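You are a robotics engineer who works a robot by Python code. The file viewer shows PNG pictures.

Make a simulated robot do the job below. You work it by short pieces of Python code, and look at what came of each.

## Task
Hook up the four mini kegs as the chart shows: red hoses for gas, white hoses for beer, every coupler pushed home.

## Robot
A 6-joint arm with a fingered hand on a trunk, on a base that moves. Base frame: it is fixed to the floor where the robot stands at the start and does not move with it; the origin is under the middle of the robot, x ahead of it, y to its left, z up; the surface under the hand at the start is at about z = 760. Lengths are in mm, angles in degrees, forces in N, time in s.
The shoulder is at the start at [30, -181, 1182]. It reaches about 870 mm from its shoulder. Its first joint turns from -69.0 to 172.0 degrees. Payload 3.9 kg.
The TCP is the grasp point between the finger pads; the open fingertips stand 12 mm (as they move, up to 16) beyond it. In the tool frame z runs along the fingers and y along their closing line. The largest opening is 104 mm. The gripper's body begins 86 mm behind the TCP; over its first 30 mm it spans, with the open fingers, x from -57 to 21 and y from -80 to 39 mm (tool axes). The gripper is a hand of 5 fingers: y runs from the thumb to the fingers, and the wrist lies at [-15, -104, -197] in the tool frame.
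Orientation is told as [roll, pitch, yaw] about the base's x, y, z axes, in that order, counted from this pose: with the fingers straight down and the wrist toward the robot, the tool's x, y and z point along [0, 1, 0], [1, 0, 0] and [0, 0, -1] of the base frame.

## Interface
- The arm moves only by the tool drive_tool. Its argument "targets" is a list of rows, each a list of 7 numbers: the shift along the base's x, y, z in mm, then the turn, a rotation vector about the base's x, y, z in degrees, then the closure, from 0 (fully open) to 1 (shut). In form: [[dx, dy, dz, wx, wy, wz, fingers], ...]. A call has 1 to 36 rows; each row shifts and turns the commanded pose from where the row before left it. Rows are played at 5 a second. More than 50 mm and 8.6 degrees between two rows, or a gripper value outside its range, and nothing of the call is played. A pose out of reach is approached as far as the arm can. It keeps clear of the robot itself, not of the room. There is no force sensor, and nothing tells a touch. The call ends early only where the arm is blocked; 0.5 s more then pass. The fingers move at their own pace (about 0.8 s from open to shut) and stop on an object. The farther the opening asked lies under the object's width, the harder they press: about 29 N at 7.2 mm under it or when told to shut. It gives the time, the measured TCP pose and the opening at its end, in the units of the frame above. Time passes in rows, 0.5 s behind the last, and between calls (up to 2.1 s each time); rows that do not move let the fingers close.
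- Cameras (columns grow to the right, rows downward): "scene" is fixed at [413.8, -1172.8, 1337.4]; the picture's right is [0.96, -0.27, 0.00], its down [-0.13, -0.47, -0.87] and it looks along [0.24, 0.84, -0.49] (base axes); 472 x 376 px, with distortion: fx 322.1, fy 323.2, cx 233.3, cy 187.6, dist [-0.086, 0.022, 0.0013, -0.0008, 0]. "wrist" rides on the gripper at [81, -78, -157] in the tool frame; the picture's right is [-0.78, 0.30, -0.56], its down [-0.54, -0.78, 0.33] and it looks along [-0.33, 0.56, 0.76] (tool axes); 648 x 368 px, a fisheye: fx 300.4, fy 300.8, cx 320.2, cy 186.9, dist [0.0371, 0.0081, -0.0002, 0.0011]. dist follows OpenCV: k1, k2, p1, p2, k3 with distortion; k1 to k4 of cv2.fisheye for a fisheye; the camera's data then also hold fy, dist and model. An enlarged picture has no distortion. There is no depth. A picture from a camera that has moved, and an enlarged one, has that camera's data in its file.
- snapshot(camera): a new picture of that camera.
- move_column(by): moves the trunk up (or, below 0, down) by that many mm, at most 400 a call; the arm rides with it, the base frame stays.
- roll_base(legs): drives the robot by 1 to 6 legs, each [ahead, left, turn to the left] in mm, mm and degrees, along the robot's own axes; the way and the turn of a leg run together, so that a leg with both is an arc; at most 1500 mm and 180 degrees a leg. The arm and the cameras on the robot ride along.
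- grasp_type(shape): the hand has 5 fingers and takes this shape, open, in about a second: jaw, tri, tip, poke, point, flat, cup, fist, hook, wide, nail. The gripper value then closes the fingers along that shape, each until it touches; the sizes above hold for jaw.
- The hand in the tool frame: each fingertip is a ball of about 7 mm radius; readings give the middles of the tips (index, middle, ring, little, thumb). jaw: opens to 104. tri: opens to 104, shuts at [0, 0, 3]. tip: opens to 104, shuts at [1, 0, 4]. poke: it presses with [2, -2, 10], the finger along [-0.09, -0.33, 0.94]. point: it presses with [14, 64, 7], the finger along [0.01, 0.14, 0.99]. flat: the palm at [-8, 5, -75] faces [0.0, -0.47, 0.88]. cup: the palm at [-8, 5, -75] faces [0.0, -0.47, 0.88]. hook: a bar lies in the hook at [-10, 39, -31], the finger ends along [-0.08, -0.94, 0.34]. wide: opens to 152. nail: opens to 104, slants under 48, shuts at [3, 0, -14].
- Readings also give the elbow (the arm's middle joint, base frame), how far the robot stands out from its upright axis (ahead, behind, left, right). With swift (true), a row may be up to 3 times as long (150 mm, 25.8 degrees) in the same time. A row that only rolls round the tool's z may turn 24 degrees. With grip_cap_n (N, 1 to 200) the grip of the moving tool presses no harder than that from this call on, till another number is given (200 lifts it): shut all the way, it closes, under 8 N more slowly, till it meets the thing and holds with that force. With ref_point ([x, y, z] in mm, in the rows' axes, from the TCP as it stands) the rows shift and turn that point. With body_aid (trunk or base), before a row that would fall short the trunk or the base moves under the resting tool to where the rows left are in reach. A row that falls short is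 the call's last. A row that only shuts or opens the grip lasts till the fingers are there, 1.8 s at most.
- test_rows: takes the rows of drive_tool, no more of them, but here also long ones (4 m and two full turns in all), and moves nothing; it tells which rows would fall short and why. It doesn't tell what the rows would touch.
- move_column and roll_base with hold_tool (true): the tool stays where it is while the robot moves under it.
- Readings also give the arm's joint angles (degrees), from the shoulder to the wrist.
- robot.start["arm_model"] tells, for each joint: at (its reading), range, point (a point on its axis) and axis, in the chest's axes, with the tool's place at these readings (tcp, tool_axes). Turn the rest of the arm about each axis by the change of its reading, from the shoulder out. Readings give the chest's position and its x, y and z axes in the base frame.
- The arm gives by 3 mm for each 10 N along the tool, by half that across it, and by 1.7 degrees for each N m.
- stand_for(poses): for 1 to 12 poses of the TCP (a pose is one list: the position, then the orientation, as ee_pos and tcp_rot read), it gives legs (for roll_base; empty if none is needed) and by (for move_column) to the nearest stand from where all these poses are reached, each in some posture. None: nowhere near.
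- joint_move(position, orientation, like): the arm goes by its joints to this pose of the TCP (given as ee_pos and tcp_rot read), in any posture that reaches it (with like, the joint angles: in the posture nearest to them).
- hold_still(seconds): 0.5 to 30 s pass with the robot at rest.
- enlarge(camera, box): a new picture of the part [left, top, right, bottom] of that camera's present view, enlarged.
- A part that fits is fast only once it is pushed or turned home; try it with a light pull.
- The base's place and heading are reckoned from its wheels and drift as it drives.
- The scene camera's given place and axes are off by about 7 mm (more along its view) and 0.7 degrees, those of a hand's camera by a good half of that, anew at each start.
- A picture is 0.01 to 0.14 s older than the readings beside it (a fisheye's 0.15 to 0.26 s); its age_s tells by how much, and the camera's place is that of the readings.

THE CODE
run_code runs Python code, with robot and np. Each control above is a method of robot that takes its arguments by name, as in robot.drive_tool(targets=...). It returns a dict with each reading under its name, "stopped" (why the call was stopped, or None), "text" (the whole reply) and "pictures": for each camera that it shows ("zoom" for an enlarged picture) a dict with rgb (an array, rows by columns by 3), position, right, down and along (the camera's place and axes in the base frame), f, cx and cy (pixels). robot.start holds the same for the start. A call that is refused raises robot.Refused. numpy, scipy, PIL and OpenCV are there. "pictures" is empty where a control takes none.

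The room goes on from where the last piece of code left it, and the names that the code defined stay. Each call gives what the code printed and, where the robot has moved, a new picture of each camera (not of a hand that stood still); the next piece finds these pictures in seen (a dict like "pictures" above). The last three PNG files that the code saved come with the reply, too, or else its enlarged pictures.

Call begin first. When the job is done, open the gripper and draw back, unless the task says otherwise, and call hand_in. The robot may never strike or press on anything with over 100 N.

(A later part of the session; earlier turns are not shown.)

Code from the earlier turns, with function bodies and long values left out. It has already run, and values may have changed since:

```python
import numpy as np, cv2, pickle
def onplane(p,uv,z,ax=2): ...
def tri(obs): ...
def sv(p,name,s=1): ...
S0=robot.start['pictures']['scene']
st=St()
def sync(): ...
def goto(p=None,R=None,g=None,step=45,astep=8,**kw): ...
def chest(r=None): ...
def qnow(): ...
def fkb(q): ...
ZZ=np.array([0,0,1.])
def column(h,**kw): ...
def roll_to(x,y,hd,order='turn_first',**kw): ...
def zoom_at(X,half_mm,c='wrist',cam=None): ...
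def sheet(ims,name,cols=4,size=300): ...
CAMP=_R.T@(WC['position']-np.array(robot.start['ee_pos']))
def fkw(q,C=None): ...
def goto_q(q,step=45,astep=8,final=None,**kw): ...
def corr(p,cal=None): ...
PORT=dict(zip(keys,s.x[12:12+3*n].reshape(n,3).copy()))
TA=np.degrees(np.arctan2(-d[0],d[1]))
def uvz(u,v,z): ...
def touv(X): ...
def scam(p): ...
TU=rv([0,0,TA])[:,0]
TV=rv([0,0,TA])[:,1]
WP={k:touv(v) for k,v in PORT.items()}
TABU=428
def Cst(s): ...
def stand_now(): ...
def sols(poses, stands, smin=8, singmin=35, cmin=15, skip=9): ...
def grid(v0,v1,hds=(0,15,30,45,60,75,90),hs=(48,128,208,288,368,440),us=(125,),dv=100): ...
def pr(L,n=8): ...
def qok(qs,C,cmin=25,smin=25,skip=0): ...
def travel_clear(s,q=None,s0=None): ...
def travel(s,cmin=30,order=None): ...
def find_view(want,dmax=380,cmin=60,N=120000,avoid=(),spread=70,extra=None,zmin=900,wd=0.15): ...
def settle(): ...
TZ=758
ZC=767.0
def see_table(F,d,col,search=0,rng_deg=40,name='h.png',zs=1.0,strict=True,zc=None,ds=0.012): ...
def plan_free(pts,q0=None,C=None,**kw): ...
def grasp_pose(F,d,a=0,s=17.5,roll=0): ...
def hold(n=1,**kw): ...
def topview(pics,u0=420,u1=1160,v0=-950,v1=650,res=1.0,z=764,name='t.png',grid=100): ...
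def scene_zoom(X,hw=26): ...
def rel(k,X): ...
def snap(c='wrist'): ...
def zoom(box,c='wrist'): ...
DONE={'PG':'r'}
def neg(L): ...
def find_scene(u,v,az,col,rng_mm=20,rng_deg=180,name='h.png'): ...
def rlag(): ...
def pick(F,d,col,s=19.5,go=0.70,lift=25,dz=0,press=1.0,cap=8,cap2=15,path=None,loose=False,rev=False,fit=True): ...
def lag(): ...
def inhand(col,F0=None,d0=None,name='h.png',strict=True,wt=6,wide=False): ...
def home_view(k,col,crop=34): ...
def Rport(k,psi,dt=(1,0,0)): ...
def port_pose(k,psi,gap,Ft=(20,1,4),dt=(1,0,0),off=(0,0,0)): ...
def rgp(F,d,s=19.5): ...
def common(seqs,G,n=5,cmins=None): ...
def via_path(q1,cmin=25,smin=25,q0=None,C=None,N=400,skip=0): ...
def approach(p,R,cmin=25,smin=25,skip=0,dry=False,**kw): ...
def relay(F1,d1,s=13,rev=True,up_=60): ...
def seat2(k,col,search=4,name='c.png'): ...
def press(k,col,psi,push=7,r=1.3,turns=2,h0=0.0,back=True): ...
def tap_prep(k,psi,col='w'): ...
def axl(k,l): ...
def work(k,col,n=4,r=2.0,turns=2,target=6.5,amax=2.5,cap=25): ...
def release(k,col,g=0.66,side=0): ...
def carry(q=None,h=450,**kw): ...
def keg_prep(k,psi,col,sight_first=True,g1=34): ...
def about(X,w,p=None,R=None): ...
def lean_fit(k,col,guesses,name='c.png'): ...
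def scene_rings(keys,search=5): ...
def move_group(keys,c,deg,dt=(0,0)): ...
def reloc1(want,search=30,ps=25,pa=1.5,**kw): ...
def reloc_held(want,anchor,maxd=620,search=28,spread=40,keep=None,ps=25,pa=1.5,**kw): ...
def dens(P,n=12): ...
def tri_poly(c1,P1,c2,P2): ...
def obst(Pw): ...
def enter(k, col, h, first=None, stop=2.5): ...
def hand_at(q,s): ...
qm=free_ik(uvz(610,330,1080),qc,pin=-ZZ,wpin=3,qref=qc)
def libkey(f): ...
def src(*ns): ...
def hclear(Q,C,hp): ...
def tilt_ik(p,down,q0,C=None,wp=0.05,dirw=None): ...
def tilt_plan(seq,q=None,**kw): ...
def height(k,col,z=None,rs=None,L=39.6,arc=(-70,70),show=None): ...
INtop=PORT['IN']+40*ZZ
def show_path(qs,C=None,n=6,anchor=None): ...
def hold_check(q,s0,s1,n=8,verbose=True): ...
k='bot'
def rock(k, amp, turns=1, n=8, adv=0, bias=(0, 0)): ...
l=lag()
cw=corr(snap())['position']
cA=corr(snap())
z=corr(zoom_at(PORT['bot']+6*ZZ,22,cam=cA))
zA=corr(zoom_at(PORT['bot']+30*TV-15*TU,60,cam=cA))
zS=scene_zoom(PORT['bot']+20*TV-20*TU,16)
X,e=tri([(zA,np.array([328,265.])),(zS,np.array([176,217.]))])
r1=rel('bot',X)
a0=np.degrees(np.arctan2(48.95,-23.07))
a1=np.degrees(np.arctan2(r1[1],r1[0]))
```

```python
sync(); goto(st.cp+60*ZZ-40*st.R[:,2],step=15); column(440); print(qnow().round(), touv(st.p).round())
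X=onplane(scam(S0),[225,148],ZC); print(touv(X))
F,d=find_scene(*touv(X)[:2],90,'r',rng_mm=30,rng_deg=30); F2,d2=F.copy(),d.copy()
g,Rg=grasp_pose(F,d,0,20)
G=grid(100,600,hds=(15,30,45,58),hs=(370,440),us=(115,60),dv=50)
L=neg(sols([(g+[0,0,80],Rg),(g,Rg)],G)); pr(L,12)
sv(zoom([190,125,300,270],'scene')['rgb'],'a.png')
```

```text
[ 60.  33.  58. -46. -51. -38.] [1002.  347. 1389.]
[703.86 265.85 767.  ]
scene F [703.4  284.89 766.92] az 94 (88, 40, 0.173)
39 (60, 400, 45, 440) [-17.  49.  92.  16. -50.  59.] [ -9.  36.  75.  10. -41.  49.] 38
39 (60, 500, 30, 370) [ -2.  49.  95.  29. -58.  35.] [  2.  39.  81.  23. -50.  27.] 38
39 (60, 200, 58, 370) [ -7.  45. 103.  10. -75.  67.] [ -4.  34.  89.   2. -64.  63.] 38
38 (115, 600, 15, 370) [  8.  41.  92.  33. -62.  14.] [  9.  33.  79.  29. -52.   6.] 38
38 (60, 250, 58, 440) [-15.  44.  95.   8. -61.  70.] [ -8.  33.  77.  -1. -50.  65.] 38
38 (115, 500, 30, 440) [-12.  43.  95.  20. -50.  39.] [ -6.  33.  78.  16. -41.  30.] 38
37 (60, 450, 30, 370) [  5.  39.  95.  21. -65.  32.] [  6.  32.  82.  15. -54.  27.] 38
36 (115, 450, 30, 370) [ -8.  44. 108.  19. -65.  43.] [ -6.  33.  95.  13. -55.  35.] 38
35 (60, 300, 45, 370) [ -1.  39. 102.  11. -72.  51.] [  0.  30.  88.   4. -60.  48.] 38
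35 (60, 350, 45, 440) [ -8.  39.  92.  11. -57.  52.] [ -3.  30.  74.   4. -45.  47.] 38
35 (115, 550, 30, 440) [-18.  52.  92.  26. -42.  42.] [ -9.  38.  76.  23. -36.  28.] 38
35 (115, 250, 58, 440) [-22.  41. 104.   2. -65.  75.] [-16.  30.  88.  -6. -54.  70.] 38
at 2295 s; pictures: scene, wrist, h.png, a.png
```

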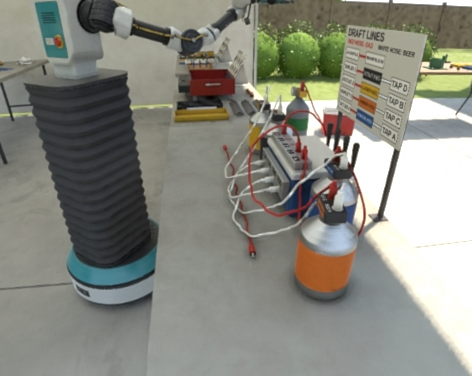

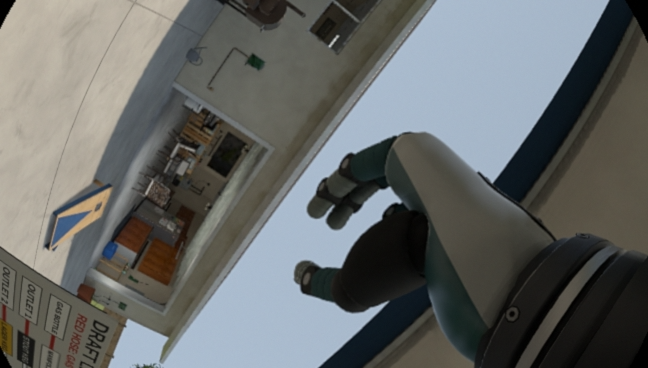

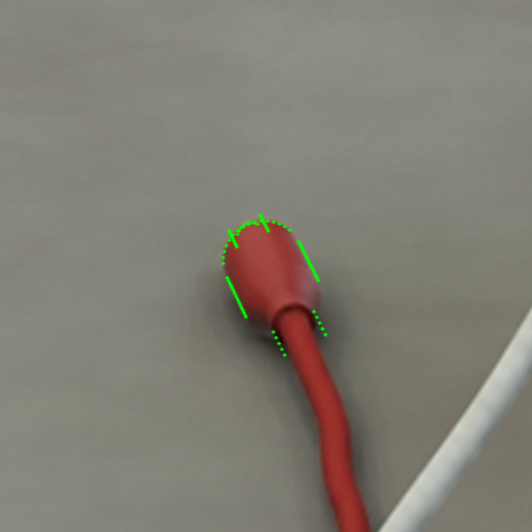

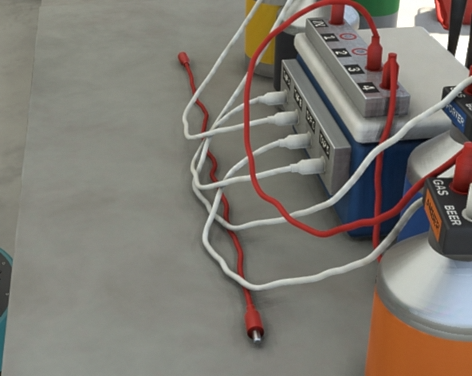

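```python
print(travel_clear((80,400,45))); travel((80,400,45)); goto(g=0.70,grip_cap_n=8)
qs=approach(g+[0,0,90],Rg,dry=True,cmin=50); show_path([qnow()]+qs,anchor=INtop,n=8)
approach(g+[0,0,90],Rg,step=30,astep=6,cmin=50); settle()
F,d=see_table(F2,d2,'r',search=25,rng_deg=20,zs=0.4,strict=False); print(touv(F)-touv(F2))
```

```text
{'turn_first': np.float64(144.77221491985932), 'move_first': np.float64(219.57259925510996)}
stand [ 78. 397.  45. 439.] move_first 220
   [60.0, 33.0, 58.0, -45.0, -51.0, -38.0] [ 960.  301. 1395.] [ 0.  0. -1.] len 571 clr 222 sing 90 self 289
   [52.0, 36.0, 65.0, -39.0, -51.0, -26.0] [ 957.  299. 1347.] [ 0.1  0.2 -1. ] len 531 clr 218 sing 98 self 283
   [43.0, 39.0, 72.0, -33.0, -51.0, -13.0] [ 950.  304. 1302.] [ 0.1  0.4 -0.9] len 499 clr 224 sing 106 self 276
   [34.0, 41.0, 78.0, -26.0, -51.0, -1.0] [ 937.  314. 1260.] [ 0.   0.6 -0.8] len 474 clr 218 sing 113 self 269
   [25.0, 44.0, 85.0, -20.0, -51.0, 12.0] [ 918.  329. 1219.] [-0.   0.7 -0.7] len 457 clr 199 sing 114 self 263
   [16.0, 47.0, 92.0, -14.0, -51.0, 24.0] [ 892.  349. 1178.] [-0.1  0.8 -0.5] len 448 clr 178 sing 103 self 258
   [8.0, 50.0, 99.0, -7.0, -51.0, 37.0] [ 856.  370. 1137.] [-0.2  0.9 -0.4] len 448 clr 158 sing 87 self 256
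   [-1.0, 52.0, 106.0, -1.0, -51.0, 49.0] [ 811.  392. 1095.] [-0.3  0.9 -0.2] len 458 clr 149 sing 70 self 255
   [-1.0, 52.0, 106.0, -1.0, -51.0, 49.0] [ 811.  392. 1095.] [-0.3  0.9 -0.2] len 458 clr 149 sing 70 self 255
   [-4.0, 52.0, 105.0, 1.0, -51.0, 52.0] [ 802.  379. 1057.] [-0.3  0.9 -0.1] len 439 clr 124 sing 72 self 257
   [-7.0, 52.0, 104.0, 3.0, -51.0, 54.0] [ 791.  365. 1021.] [-0.3  1.  -0.1] len 422 clr 98 sing 74 self 258
   [-10.0, 52.0, 102.0, 6.0, -51.0, 56.0] [777. 348. 986.] [-0.3  1.  -0.1] len 407 clr 71 sing 77 self 260
   [-14.0, 52.0, 101.0, 8.0, -51.0, 58.0] [762. 330. 952.] [-0.2  1.  -0. ] len 395 clr 57 sing 79 self 261
   [-17.0, 52.0, 100.0, 10.0, -51.0, 61.0] [746. 311. 921.] [-0.2  1.  -0. ] len 386 clr 55 sing 80 self 263
   [-20.0, 52.0, 99.0, 13.0, -51.0, 63.0] [727. 290. 891.] [-0.1  1.  -0. ] len 380 clr 45 sing 82 self 264
   [-23.0, 52.0, 98.0, 15.0, -51.0, 65.0] [707. 268. 863.] [-0.1  1.  -0. ] len 378 clr 43 sing 84 self 265
via [ 791.  438. 1036.]
table F [703.46 283.15 766.74] az 93.9 dz -0.01 (108, 90, 0.035) score 0.94
[ 0.07 -1.74 -0.19]
at 2305 s; pictures: scene, wrist, h.png
```

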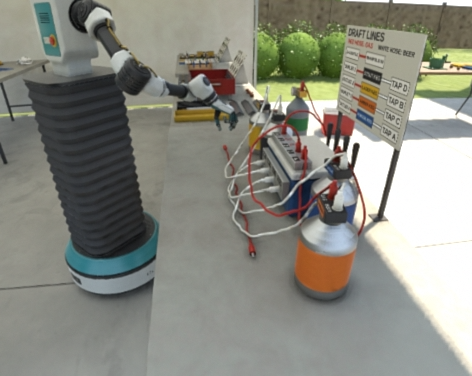

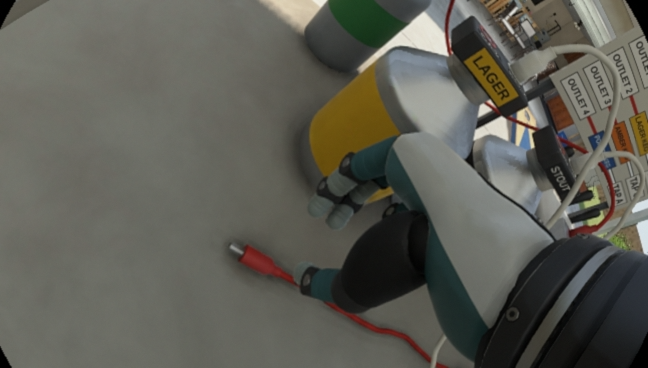

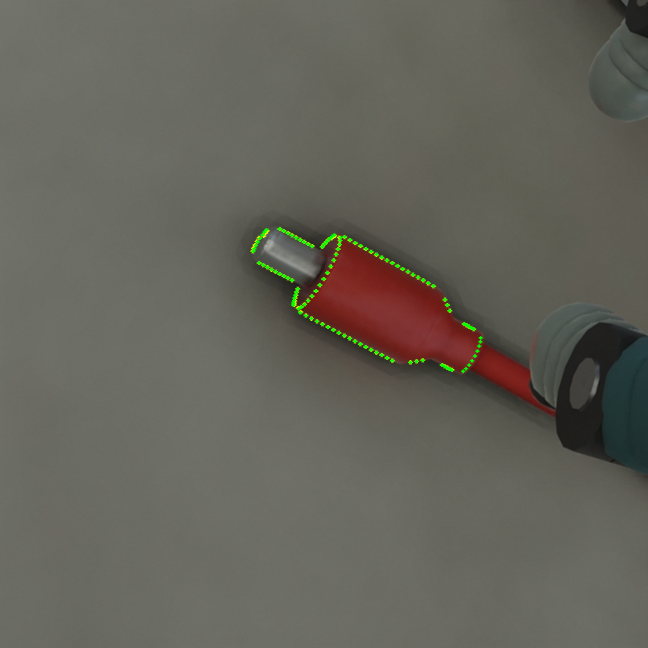

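```python
pick(F,d,'r',s=20.5)
qq=plan_free([(640,300,815),(560,330,830)]); assert min(qok([qnow()]+qq,chest(),skip=3))>20
ims=[]
for q in qq: sync(); goto_q(q,step=10,astep=3); settle(); ims.append(zoom([170,125,300,270],'scene')['rgb']); print(st.r['finger_gap'])
sheet(ims,'a.png',cols=2,size=600)
```

```text
table F [703.16 282.89 767.14] az 93.6 dz -0.01 (108, 96, 0.031) score 0.0
down [-0.27 -0.21  1.2 ]
closed 17.3 [-0.88 -0.12  0.7 ]
inhand F [19.91  3.03  8.17] tip [33.4   3.21  8.4 ] tilt 1.0 yaw 0.8 (87, 63, 0.051) gap 13.5
[[8.6, 14.6, 4.6], [-8.7, 13.7, 2.9], [-25.1, -5.8, -65.2], [-37.3, -5.1, -71.5], [0.6, -12.4, 2.5]]
[-24.  40. 100.   8. -48.  55.] [640. 300. 815.] pin [-0.2  1.   0. ] [ 42. 116. 212.]
[-33.  39. 114.  10. -51.  55.] [560. 330. 830.] pin [-0.3  0.9  0.1] [ 65.  97. 173.]
13.4
14.1
at 2322 s; pictures: scene, wrist, h.png, a.png
```

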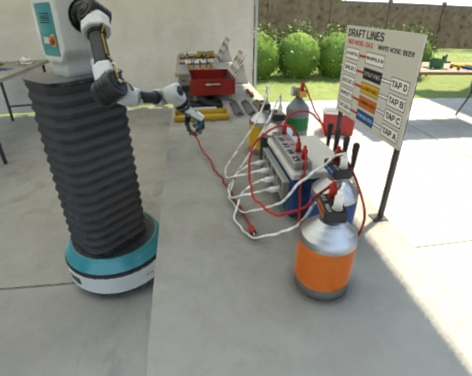

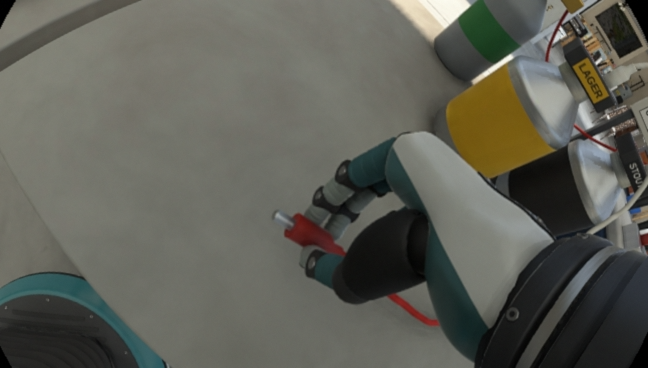

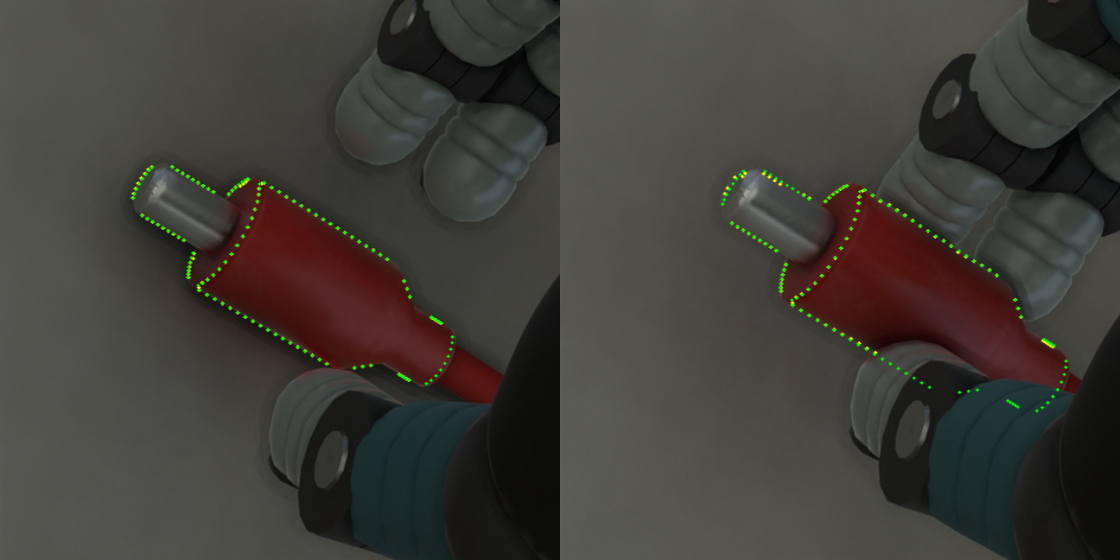

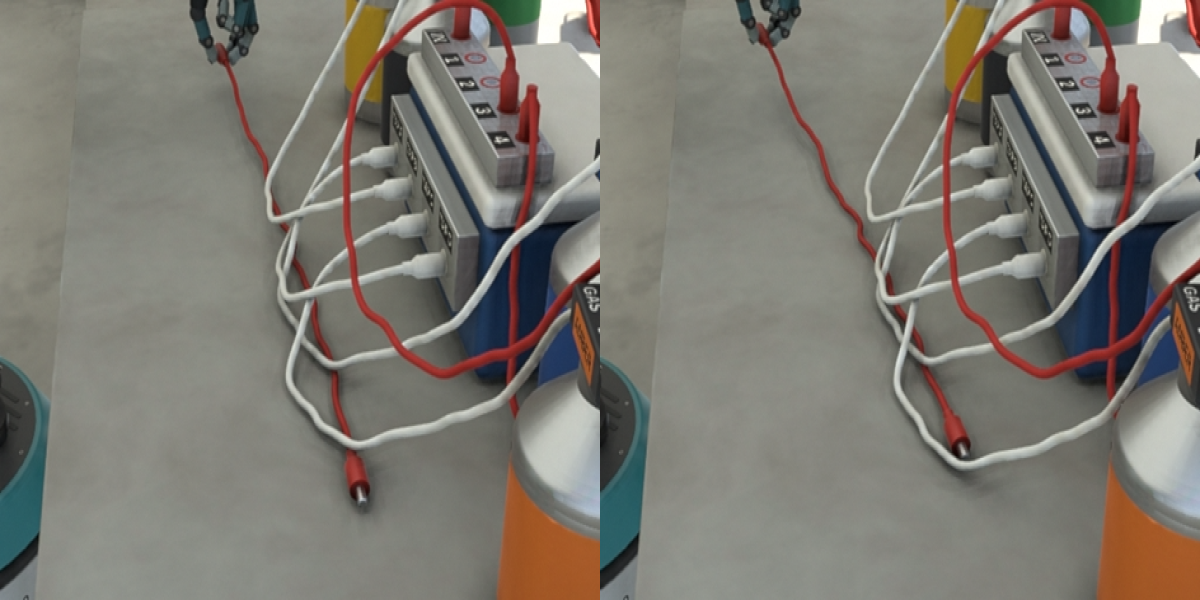

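```python
ims=[]
for s in [(60,500,45),(-20,580,45)]:
    travel(s); print(touv(st.p).round(),st.r['finger_gap']); ims.append(zoom([150,105,300,270],'scene')['rgb'])
sheet(ims,'a.png',cols=2,size=600)
```

```text
stand [ 61. 502.  45. 439.] turn_first 57
[543. 430. 827.] 14.1
stand [-21. 578.  45. 439.] turn_first 57
[463. 506. 828.] 14.1
at 2326 s; pictures: scene, wrist, a.png
```

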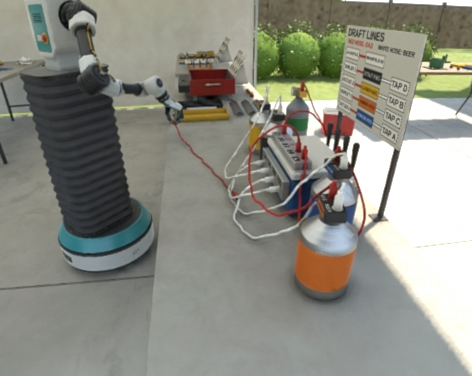

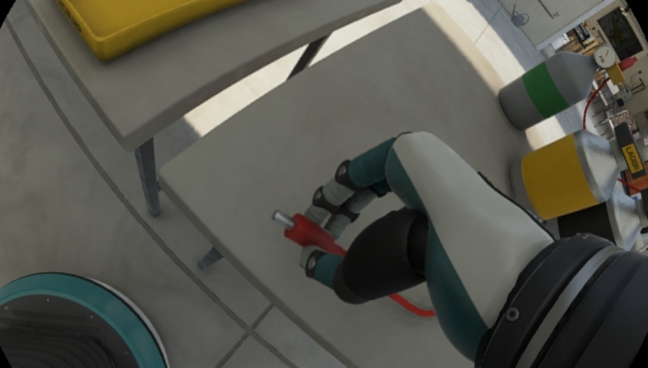

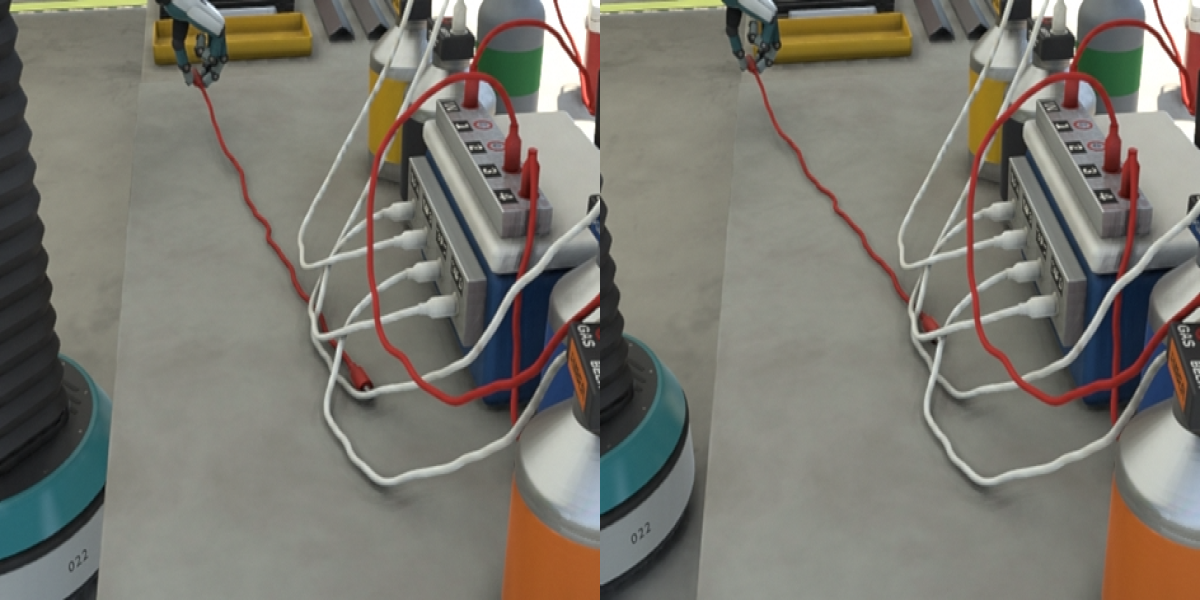

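```python
ims=[]
for s in [(-80,640,45),(-140,710,45)]:
    travel(s); print(touv(st.p).round(),st.r['finger_gap']); ims.append(zoom([130,95,300,270],'scene')['rgb'])
sheet(ims,'a.png',cols=2,size=600)
```

```text
stand [-77. 640.  45. 439.] move_first 57
[401. 570. 830.] 13.6
stand [-141.  713.   45.  439.] move_first 57
[338. 639. 828.] 12.9
at 2330 s; pictures: scene, wrist, a.png
```

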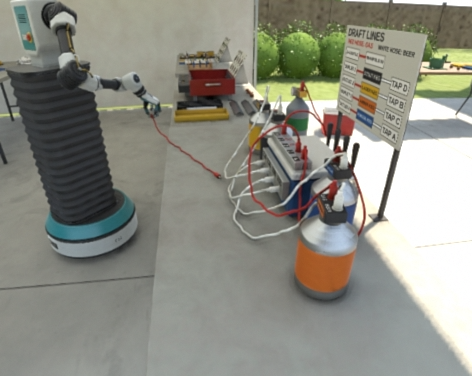

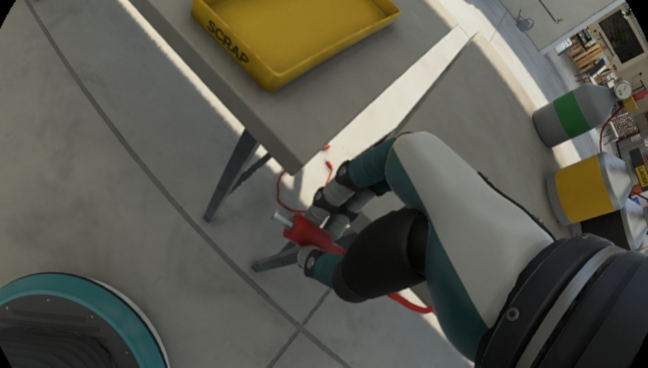

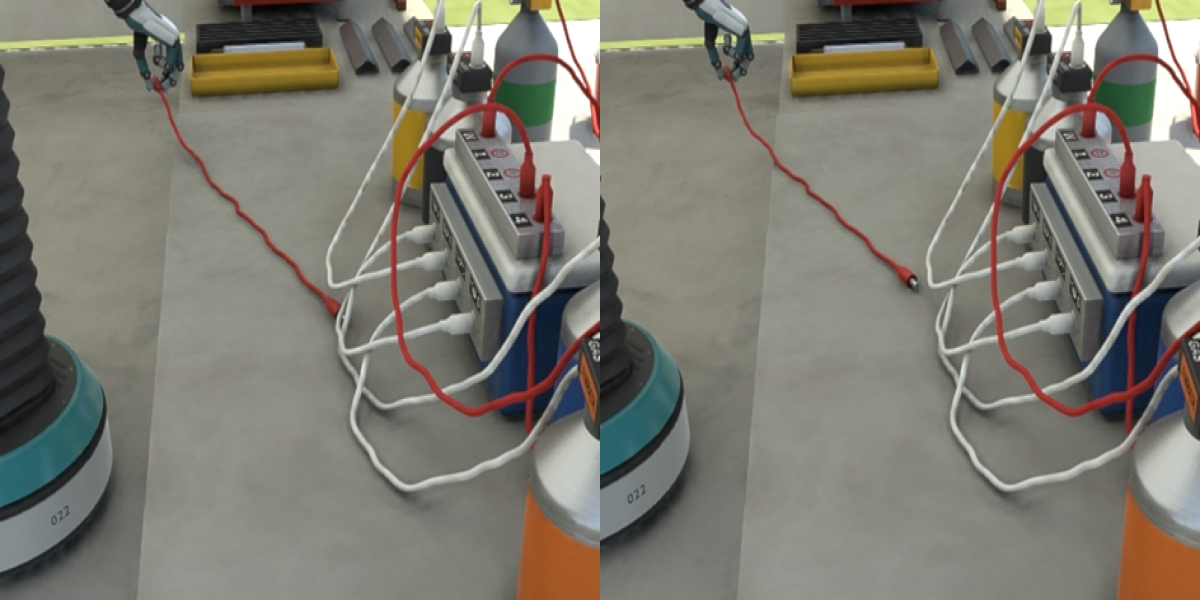

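```python
print(qnow().round()); show_path([qnow(),qm],anchor=uvz(635,-10,767),n=6)
qq=plan_free([(350,640,930),(380,640,1130)],pin=-ZZ,wpin=0.6); q2=plan_free([(400,640,1170)],q0=qq[-1],pin=-ZZ,wpin=5)
show_path([qnow()]+qq+q2,anchor=uvz(635,-10,767),n=3)
```

```text
[-34.  39. 114.  10. -50.  55.]
   [-34.0, 39.0, 114.0, 10.0, -50.0, 55.0] [337. 640. 831.] [-0.3  0.9  0.1] len 698 clr 90 sing 95 self 174
   [-32.0, 33.0, 115.0, -8.0, -46.0, 43.0] [360. 660. 863.] [-0.5  0.9 -0.1] len 711 clr 108 sing 95 self 136
   [-31.0, 27.0, 117.0, -26.0, -41.0, 31.0] [376. 680. 907.] [-0.6  0.7 -0.4] len 735 clr 146 sing 82 self 110
   [-30.0, 20.0, 118.0, -45.0, -36.0, 20.0] [380. 702. 959.] [-0.5  0.5 -0.7] len 771 clr 192 sing 66 self 96
   [-28.0, 14.0, 119.0, -63.0, -31.0, 8.0] [ 373.  725. 1015.] [-0.2  0.3 -0.9] len 818 clr 248 sing 56 self 68
   [-27.0, 8.0, 120.0, -81.0, -26.0, -4.0] [ 355.  752. 1071.] [ 0. -0. -1.] len 874 clr 303 sing 55 self 34
[-42.  37. 124. -30. -46.  35.] [350. 640. 930.] pin [-0.6  0.6 -0.6] [93. 55. 93.]
[-38.  39. 124. -80. -58.  16.] [ 380.  640. 1130.] pin [ 0.2 -0.  -1. ] [193.  55.  85.]
[-12.  14. 124. -72. -65. -20.] [ 400.  640. 1170.] pin [ 0.1 -0.  -1. ] [303.  81.  67.]
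   [-34.0, 39.0, 114.0, 10.0, -50.0, 55.0] [337. 640. 831.] [-0.3  0.9  0.1] len 698 clr 90 sing 95 self 174
   [-38.0, 38.0, 119.0, -10.0, -48.0, 45.0] [347. 635. 873.] [-0.5  0.8 -0.2] len 696 clr 123 sing 75 self 124
   [-42.0, 37.0, 124.0, -30.0, -46.0, 35.0] [350. 640. 930.] [-0.6  0.6 -0.6] len 716 clr 174 sing 55 self 93
   [-42.0, 37.0, 124.0, -30.0, -46.0, 35.0] [350. 640. 930.] [-0.6  0.6 -0.6] len 716 clr 174 sing 55 self 93
   [-40.0, 38.0, 124.0, -55.0, -52.0, 25.0] [ 387.  632. 1024.] [-0.3  0.3 -0.9] len 735 clr 254 sing 63 self 108
   [-38.0, 39.0, 124.0, -80.0, -58.0, 16.0] [ 380.  640. 1130.] [ 0.2 -0.  -1. ] len 798 clr 303 sing 81 self 85
   [-38.0, 39.0, 124.0, -80.0, -58.0, 16.0] [ 380.  640. 1130.] [ 0.2 -0.  -1. ] len 798 clr 303 sing 81 self 85
   [-25.0, 27.0, 124.0, -76.0, -61.0, -2.0] [ 394.  631. 1155.] [ 0.2 -0.  -1. ] len 799 clr 312 sing 99 self 79
   [-12.0, 14.0, 124.0, -72.0, -65.0, -20.0] [ 400.  640. 1170.] [ 0.1 -0.  -1. ] len 811 clr 335 sing 117 self 67
at 2330 s; pictures: none, as the robot has not moved
```

```python
ims=[]
sync(); goto_q(qq[0],step=15,astep=4); sync(); goto_q(qq[1],step=15,astep=4); ims.append(zoom([110,30,320,230],'scene')['rgb'])
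travel((-70,640,45)); sync(); goto_q(q2[0],step=15,astep=4); settle(); print(touv(st.p).round(),st.r['finger_gap']); ims.append(zoom([110,30,320,230],'scene')['rgb'])
inhand('r'); sheet(ims,'a.png',cols=2,size=600)
```

```text
stand [-73. 639.  45. 439.] turn_first 255
[ 474.  564. 1167.] 4.2
inhand F [13.78  9.01  9.77] tip [26.81 12.28 11.12] tilt 5.9 yaw 14.0 (23, 16, 0.09) gap 4.2
Traceback (most recent call last):
  File "code330", line 4, in <module>
    inhand('r'); sheet(ims,'a.png',cols=2,size=600)
    ~~~~~~^^^^^
AssertionError: bad in-hand fit
at 2344 s; pictures: scene, wrist, h.png
```

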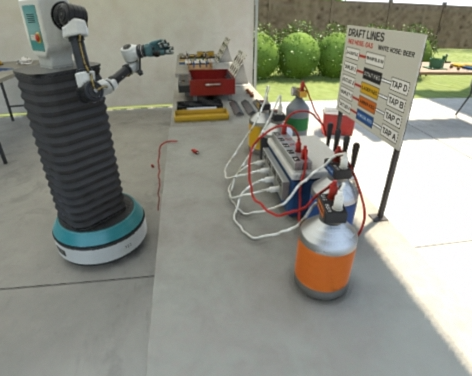

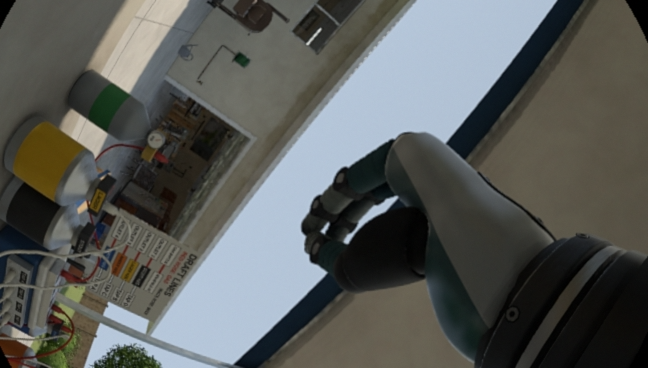

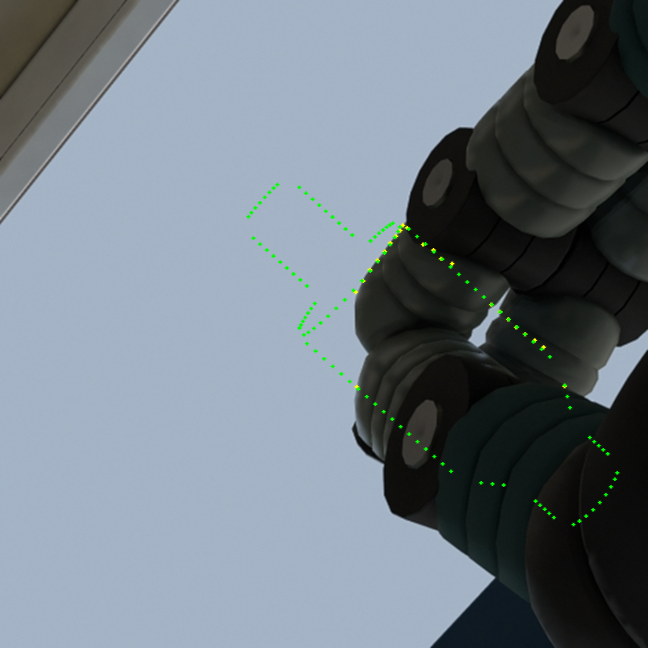

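```python
sv(ims[0],'b.png'); hold(5); z=zoom([100,100,260,290],'scene'); sv(z['rgb'],'a.png'); print(st.r['finger_gap'])
```

```text
0.0
at 2349 s; pictures: scene, wrist, b.png, a.png
```

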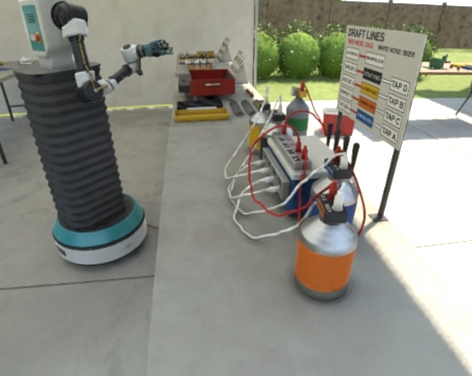

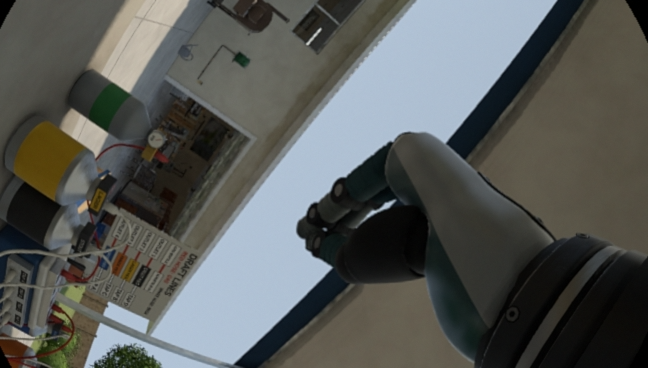

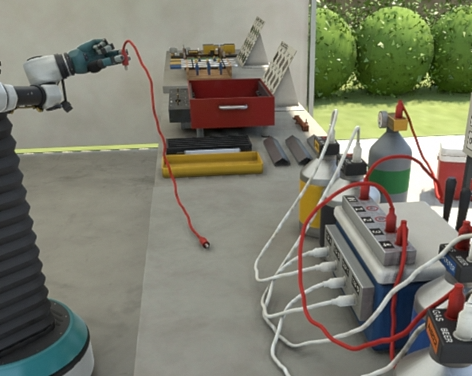

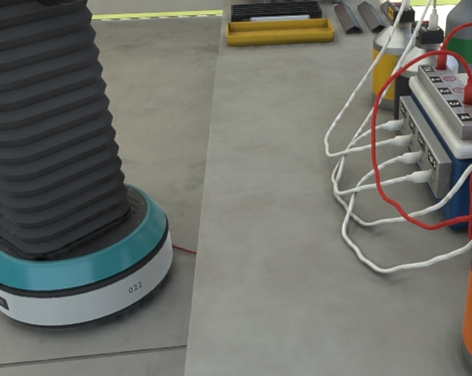

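```python
print(np.round(stand_now()), touv(onplane(scam(S0),[146,226],5)), touv(onplane(scam(S0),[155,228],5)))
q=find_view([uvz(450,600,0)],dmax=1500,spread=70,zmin=950,wd=0.0,cmin=80)
P,R=fkw(q); print(q.round(),touv(P).round(),touv(P+R@CAMP).round())
goto(g=0.5); sync(); goto_q(q,step=30,astep=6); settle()
cA=corr(snap()); print(touv(cA['position']))
topview([cA],u0=-300,u1=1300,v0=-100,v1=1400,res=1.5,z=4,name='t.png')
```

```text
[-73. 639.  45. 439.] [190.15 774.49   5.  ] [255.16 741.77   5.  ]
[ -9.  10. 122. -31. -97.   2.] [407. 571. 959.] [ 290.  697. 1047.]
[ 292.5   696.29 1045.23]
at 2354 s; pictures: scene, wrist, t.png
```

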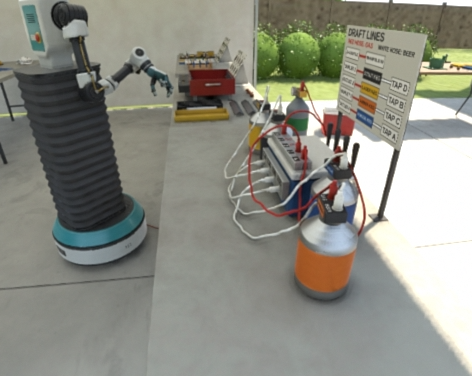

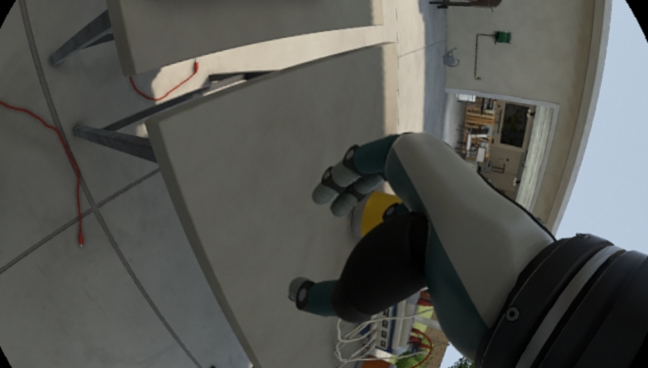

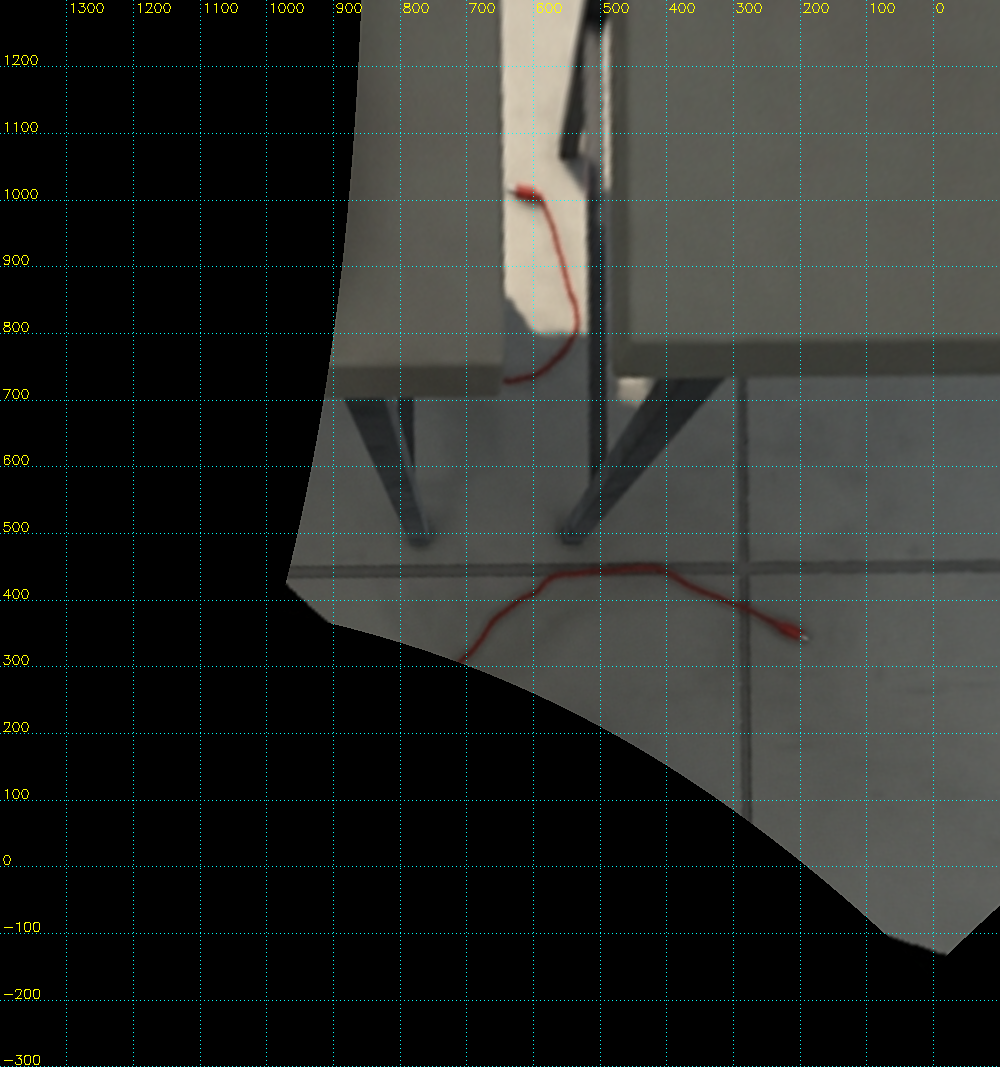

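```python
q=find_view([uvz(200,800,0),uvz(150,900,0)],dmax=1500,spread=80,zmin=950,wd=0.0,cmin=80)
P,R=fkw(q); print(q.round(),touv(P).round(),touv(P+R@CAMP).round())
sync(); goto_q(q,step=30,astep=6); settle()
cB=corr(snap()); zB=corr(zoom_at(uvz(200,800,0),300,cam=cB)); sv(zB['rgb'],'a.png')
topview([cA,cB],u0=-300,u1=700,v0=100,v1=1200,res=1.2,z=4,name='t.png')
```

```text
[-11.  15. 134.   1. -91.  -6.] [385. 658. 961.] [ 249.  686. 1095.]
at 2356 s; pictures: scene, wrist, a.png, t.png
```

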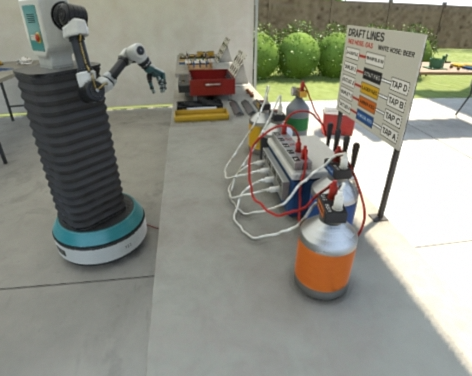

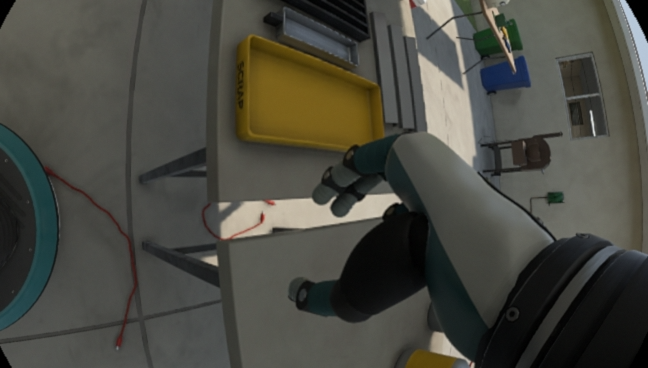

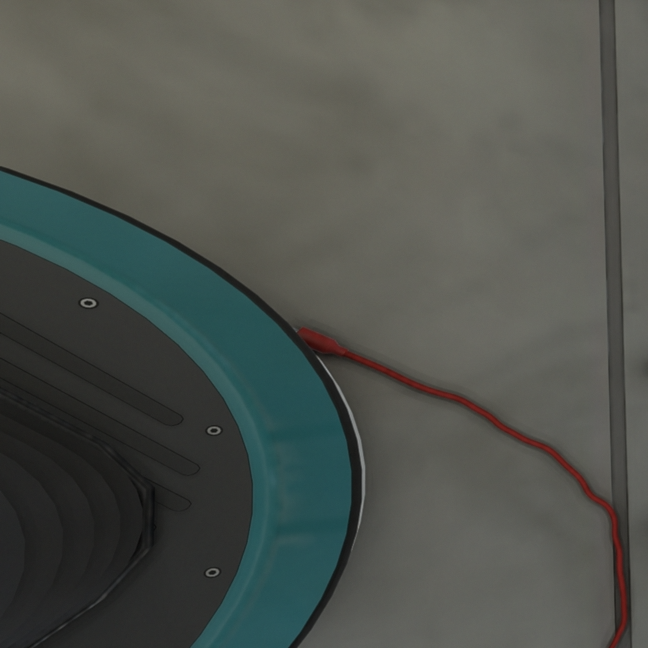

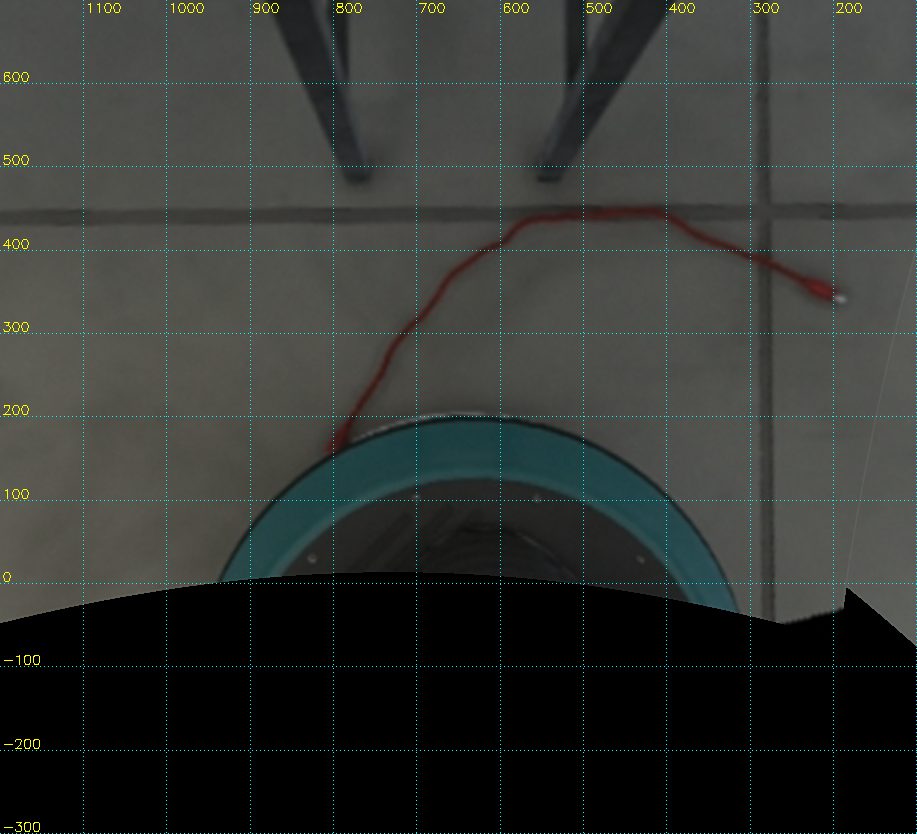

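```python
b=uvz(-240,530,0); roll_to(b[0],b[1],TA+45,'move_first'); print(np.round(stand_now()))
src('selfclear','Cst','Rgrasp','sing','score','search_table','settle','hold','upd','snap','best_pose')
C=Cst((0,0,0,0)); p,R,P,A=fkb(qnow()[None]); print(touv(P[0]@C[1].T+C[0]).round())
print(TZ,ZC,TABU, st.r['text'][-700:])
```

```text
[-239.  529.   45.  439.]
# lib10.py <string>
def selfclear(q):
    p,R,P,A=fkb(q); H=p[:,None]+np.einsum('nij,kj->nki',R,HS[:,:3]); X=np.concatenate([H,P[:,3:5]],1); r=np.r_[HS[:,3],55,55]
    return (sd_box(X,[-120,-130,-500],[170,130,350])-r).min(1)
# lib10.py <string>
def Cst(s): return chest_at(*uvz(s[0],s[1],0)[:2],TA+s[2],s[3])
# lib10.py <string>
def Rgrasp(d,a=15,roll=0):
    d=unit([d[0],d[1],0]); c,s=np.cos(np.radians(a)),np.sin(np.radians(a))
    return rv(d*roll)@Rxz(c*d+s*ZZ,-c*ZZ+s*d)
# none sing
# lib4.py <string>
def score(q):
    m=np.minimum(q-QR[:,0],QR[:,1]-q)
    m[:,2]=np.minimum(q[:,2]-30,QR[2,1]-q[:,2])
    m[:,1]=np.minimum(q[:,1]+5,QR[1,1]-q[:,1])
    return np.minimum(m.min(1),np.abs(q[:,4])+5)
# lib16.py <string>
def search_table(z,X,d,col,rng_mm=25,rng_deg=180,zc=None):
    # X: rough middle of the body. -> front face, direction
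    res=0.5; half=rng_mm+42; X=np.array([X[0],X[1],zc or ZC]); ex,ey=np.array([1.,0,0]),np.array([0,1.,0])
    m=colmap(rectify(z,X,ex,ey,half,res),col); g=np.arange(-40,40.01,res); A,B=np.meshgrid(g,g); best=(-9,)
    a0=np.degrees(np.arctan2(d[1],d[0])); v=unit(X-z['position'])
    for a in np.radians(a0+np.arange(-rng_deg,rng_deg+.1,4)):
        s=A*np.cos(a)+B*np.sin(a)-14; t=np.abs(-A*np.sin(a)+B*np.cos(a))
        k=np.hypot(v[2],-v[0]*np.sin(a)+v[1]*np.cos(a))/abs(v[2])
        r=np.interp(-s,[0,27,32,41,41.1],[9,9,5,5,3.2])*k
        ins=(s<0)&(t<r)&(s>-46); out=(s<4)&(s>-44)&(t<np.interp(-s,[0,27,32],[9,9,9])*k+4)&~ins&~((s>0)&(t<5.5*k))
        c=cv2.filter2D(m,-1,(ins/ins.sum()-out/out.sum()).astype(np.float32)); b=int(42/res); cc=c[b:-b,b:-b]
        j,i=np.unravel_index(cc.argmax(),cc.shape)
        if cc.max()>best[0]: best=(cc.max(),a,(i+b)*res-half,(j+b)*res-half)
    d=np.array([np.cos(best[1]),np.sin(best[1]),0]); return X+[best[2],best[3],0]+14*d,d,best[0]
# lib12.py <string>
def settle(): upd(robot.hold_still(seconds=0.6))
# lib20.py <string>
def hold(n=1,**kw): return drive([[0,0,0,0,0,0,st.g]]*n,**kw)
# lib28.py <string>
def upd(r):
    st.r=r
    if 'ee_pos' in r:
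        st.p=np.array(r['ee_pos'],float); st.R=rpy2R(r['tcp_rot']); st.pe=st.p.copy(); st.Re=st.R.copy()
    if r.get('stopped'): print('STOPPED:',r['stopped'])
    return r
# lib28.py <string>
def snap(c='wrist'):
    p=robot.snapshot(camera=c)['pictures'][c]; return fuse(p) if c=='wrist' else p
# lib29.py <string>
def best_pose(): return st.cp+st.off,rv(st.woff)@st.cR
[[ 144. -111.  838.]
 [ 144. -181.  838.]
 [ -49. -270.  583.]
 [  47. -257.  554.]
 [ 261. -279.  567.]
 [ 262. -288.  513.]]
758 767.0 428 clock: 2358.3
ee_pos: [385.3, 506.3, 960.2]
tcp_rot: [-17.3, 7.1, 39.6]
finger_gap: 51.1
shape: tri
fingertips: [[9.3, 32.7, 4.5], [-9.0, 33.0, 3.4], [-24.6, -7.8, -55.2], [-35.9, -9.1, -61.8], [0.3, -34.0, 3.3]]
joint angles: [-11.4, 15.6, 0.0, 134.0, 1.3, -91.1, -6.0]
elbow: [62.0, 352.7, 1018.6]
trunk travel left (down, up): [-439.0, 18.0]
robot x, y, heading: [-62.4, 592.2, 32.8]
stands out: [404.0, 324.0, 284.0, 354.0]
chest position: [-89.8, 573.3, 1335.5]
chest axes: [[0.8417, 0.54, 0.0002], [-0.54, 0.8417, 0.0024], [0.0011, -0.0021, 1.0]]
at 2358 s; pictures: scene, wrist
```

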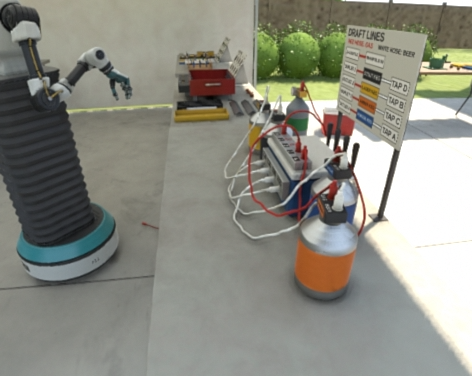

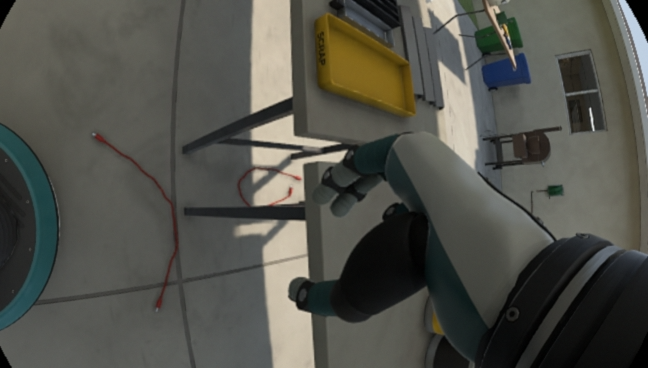

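```python
cC=corr(snap()); z1=corr(zoom_at(uvz(300,560,0),520,cam=cC)); z2=corr(zoom_at(uvz(800,650,0),420,cam=cC))
topview([cC,z1,z2],u0=0,u1=1250,v0=100,v1=1000,res=1.1,z=4,name='t.png'); sv(z2['rgb'],'a.png'); print(touv(cC['position']))
```

```text
[  77.81  566.8  1095.02]
at 2358 s; pictures: t.png, a.png
```

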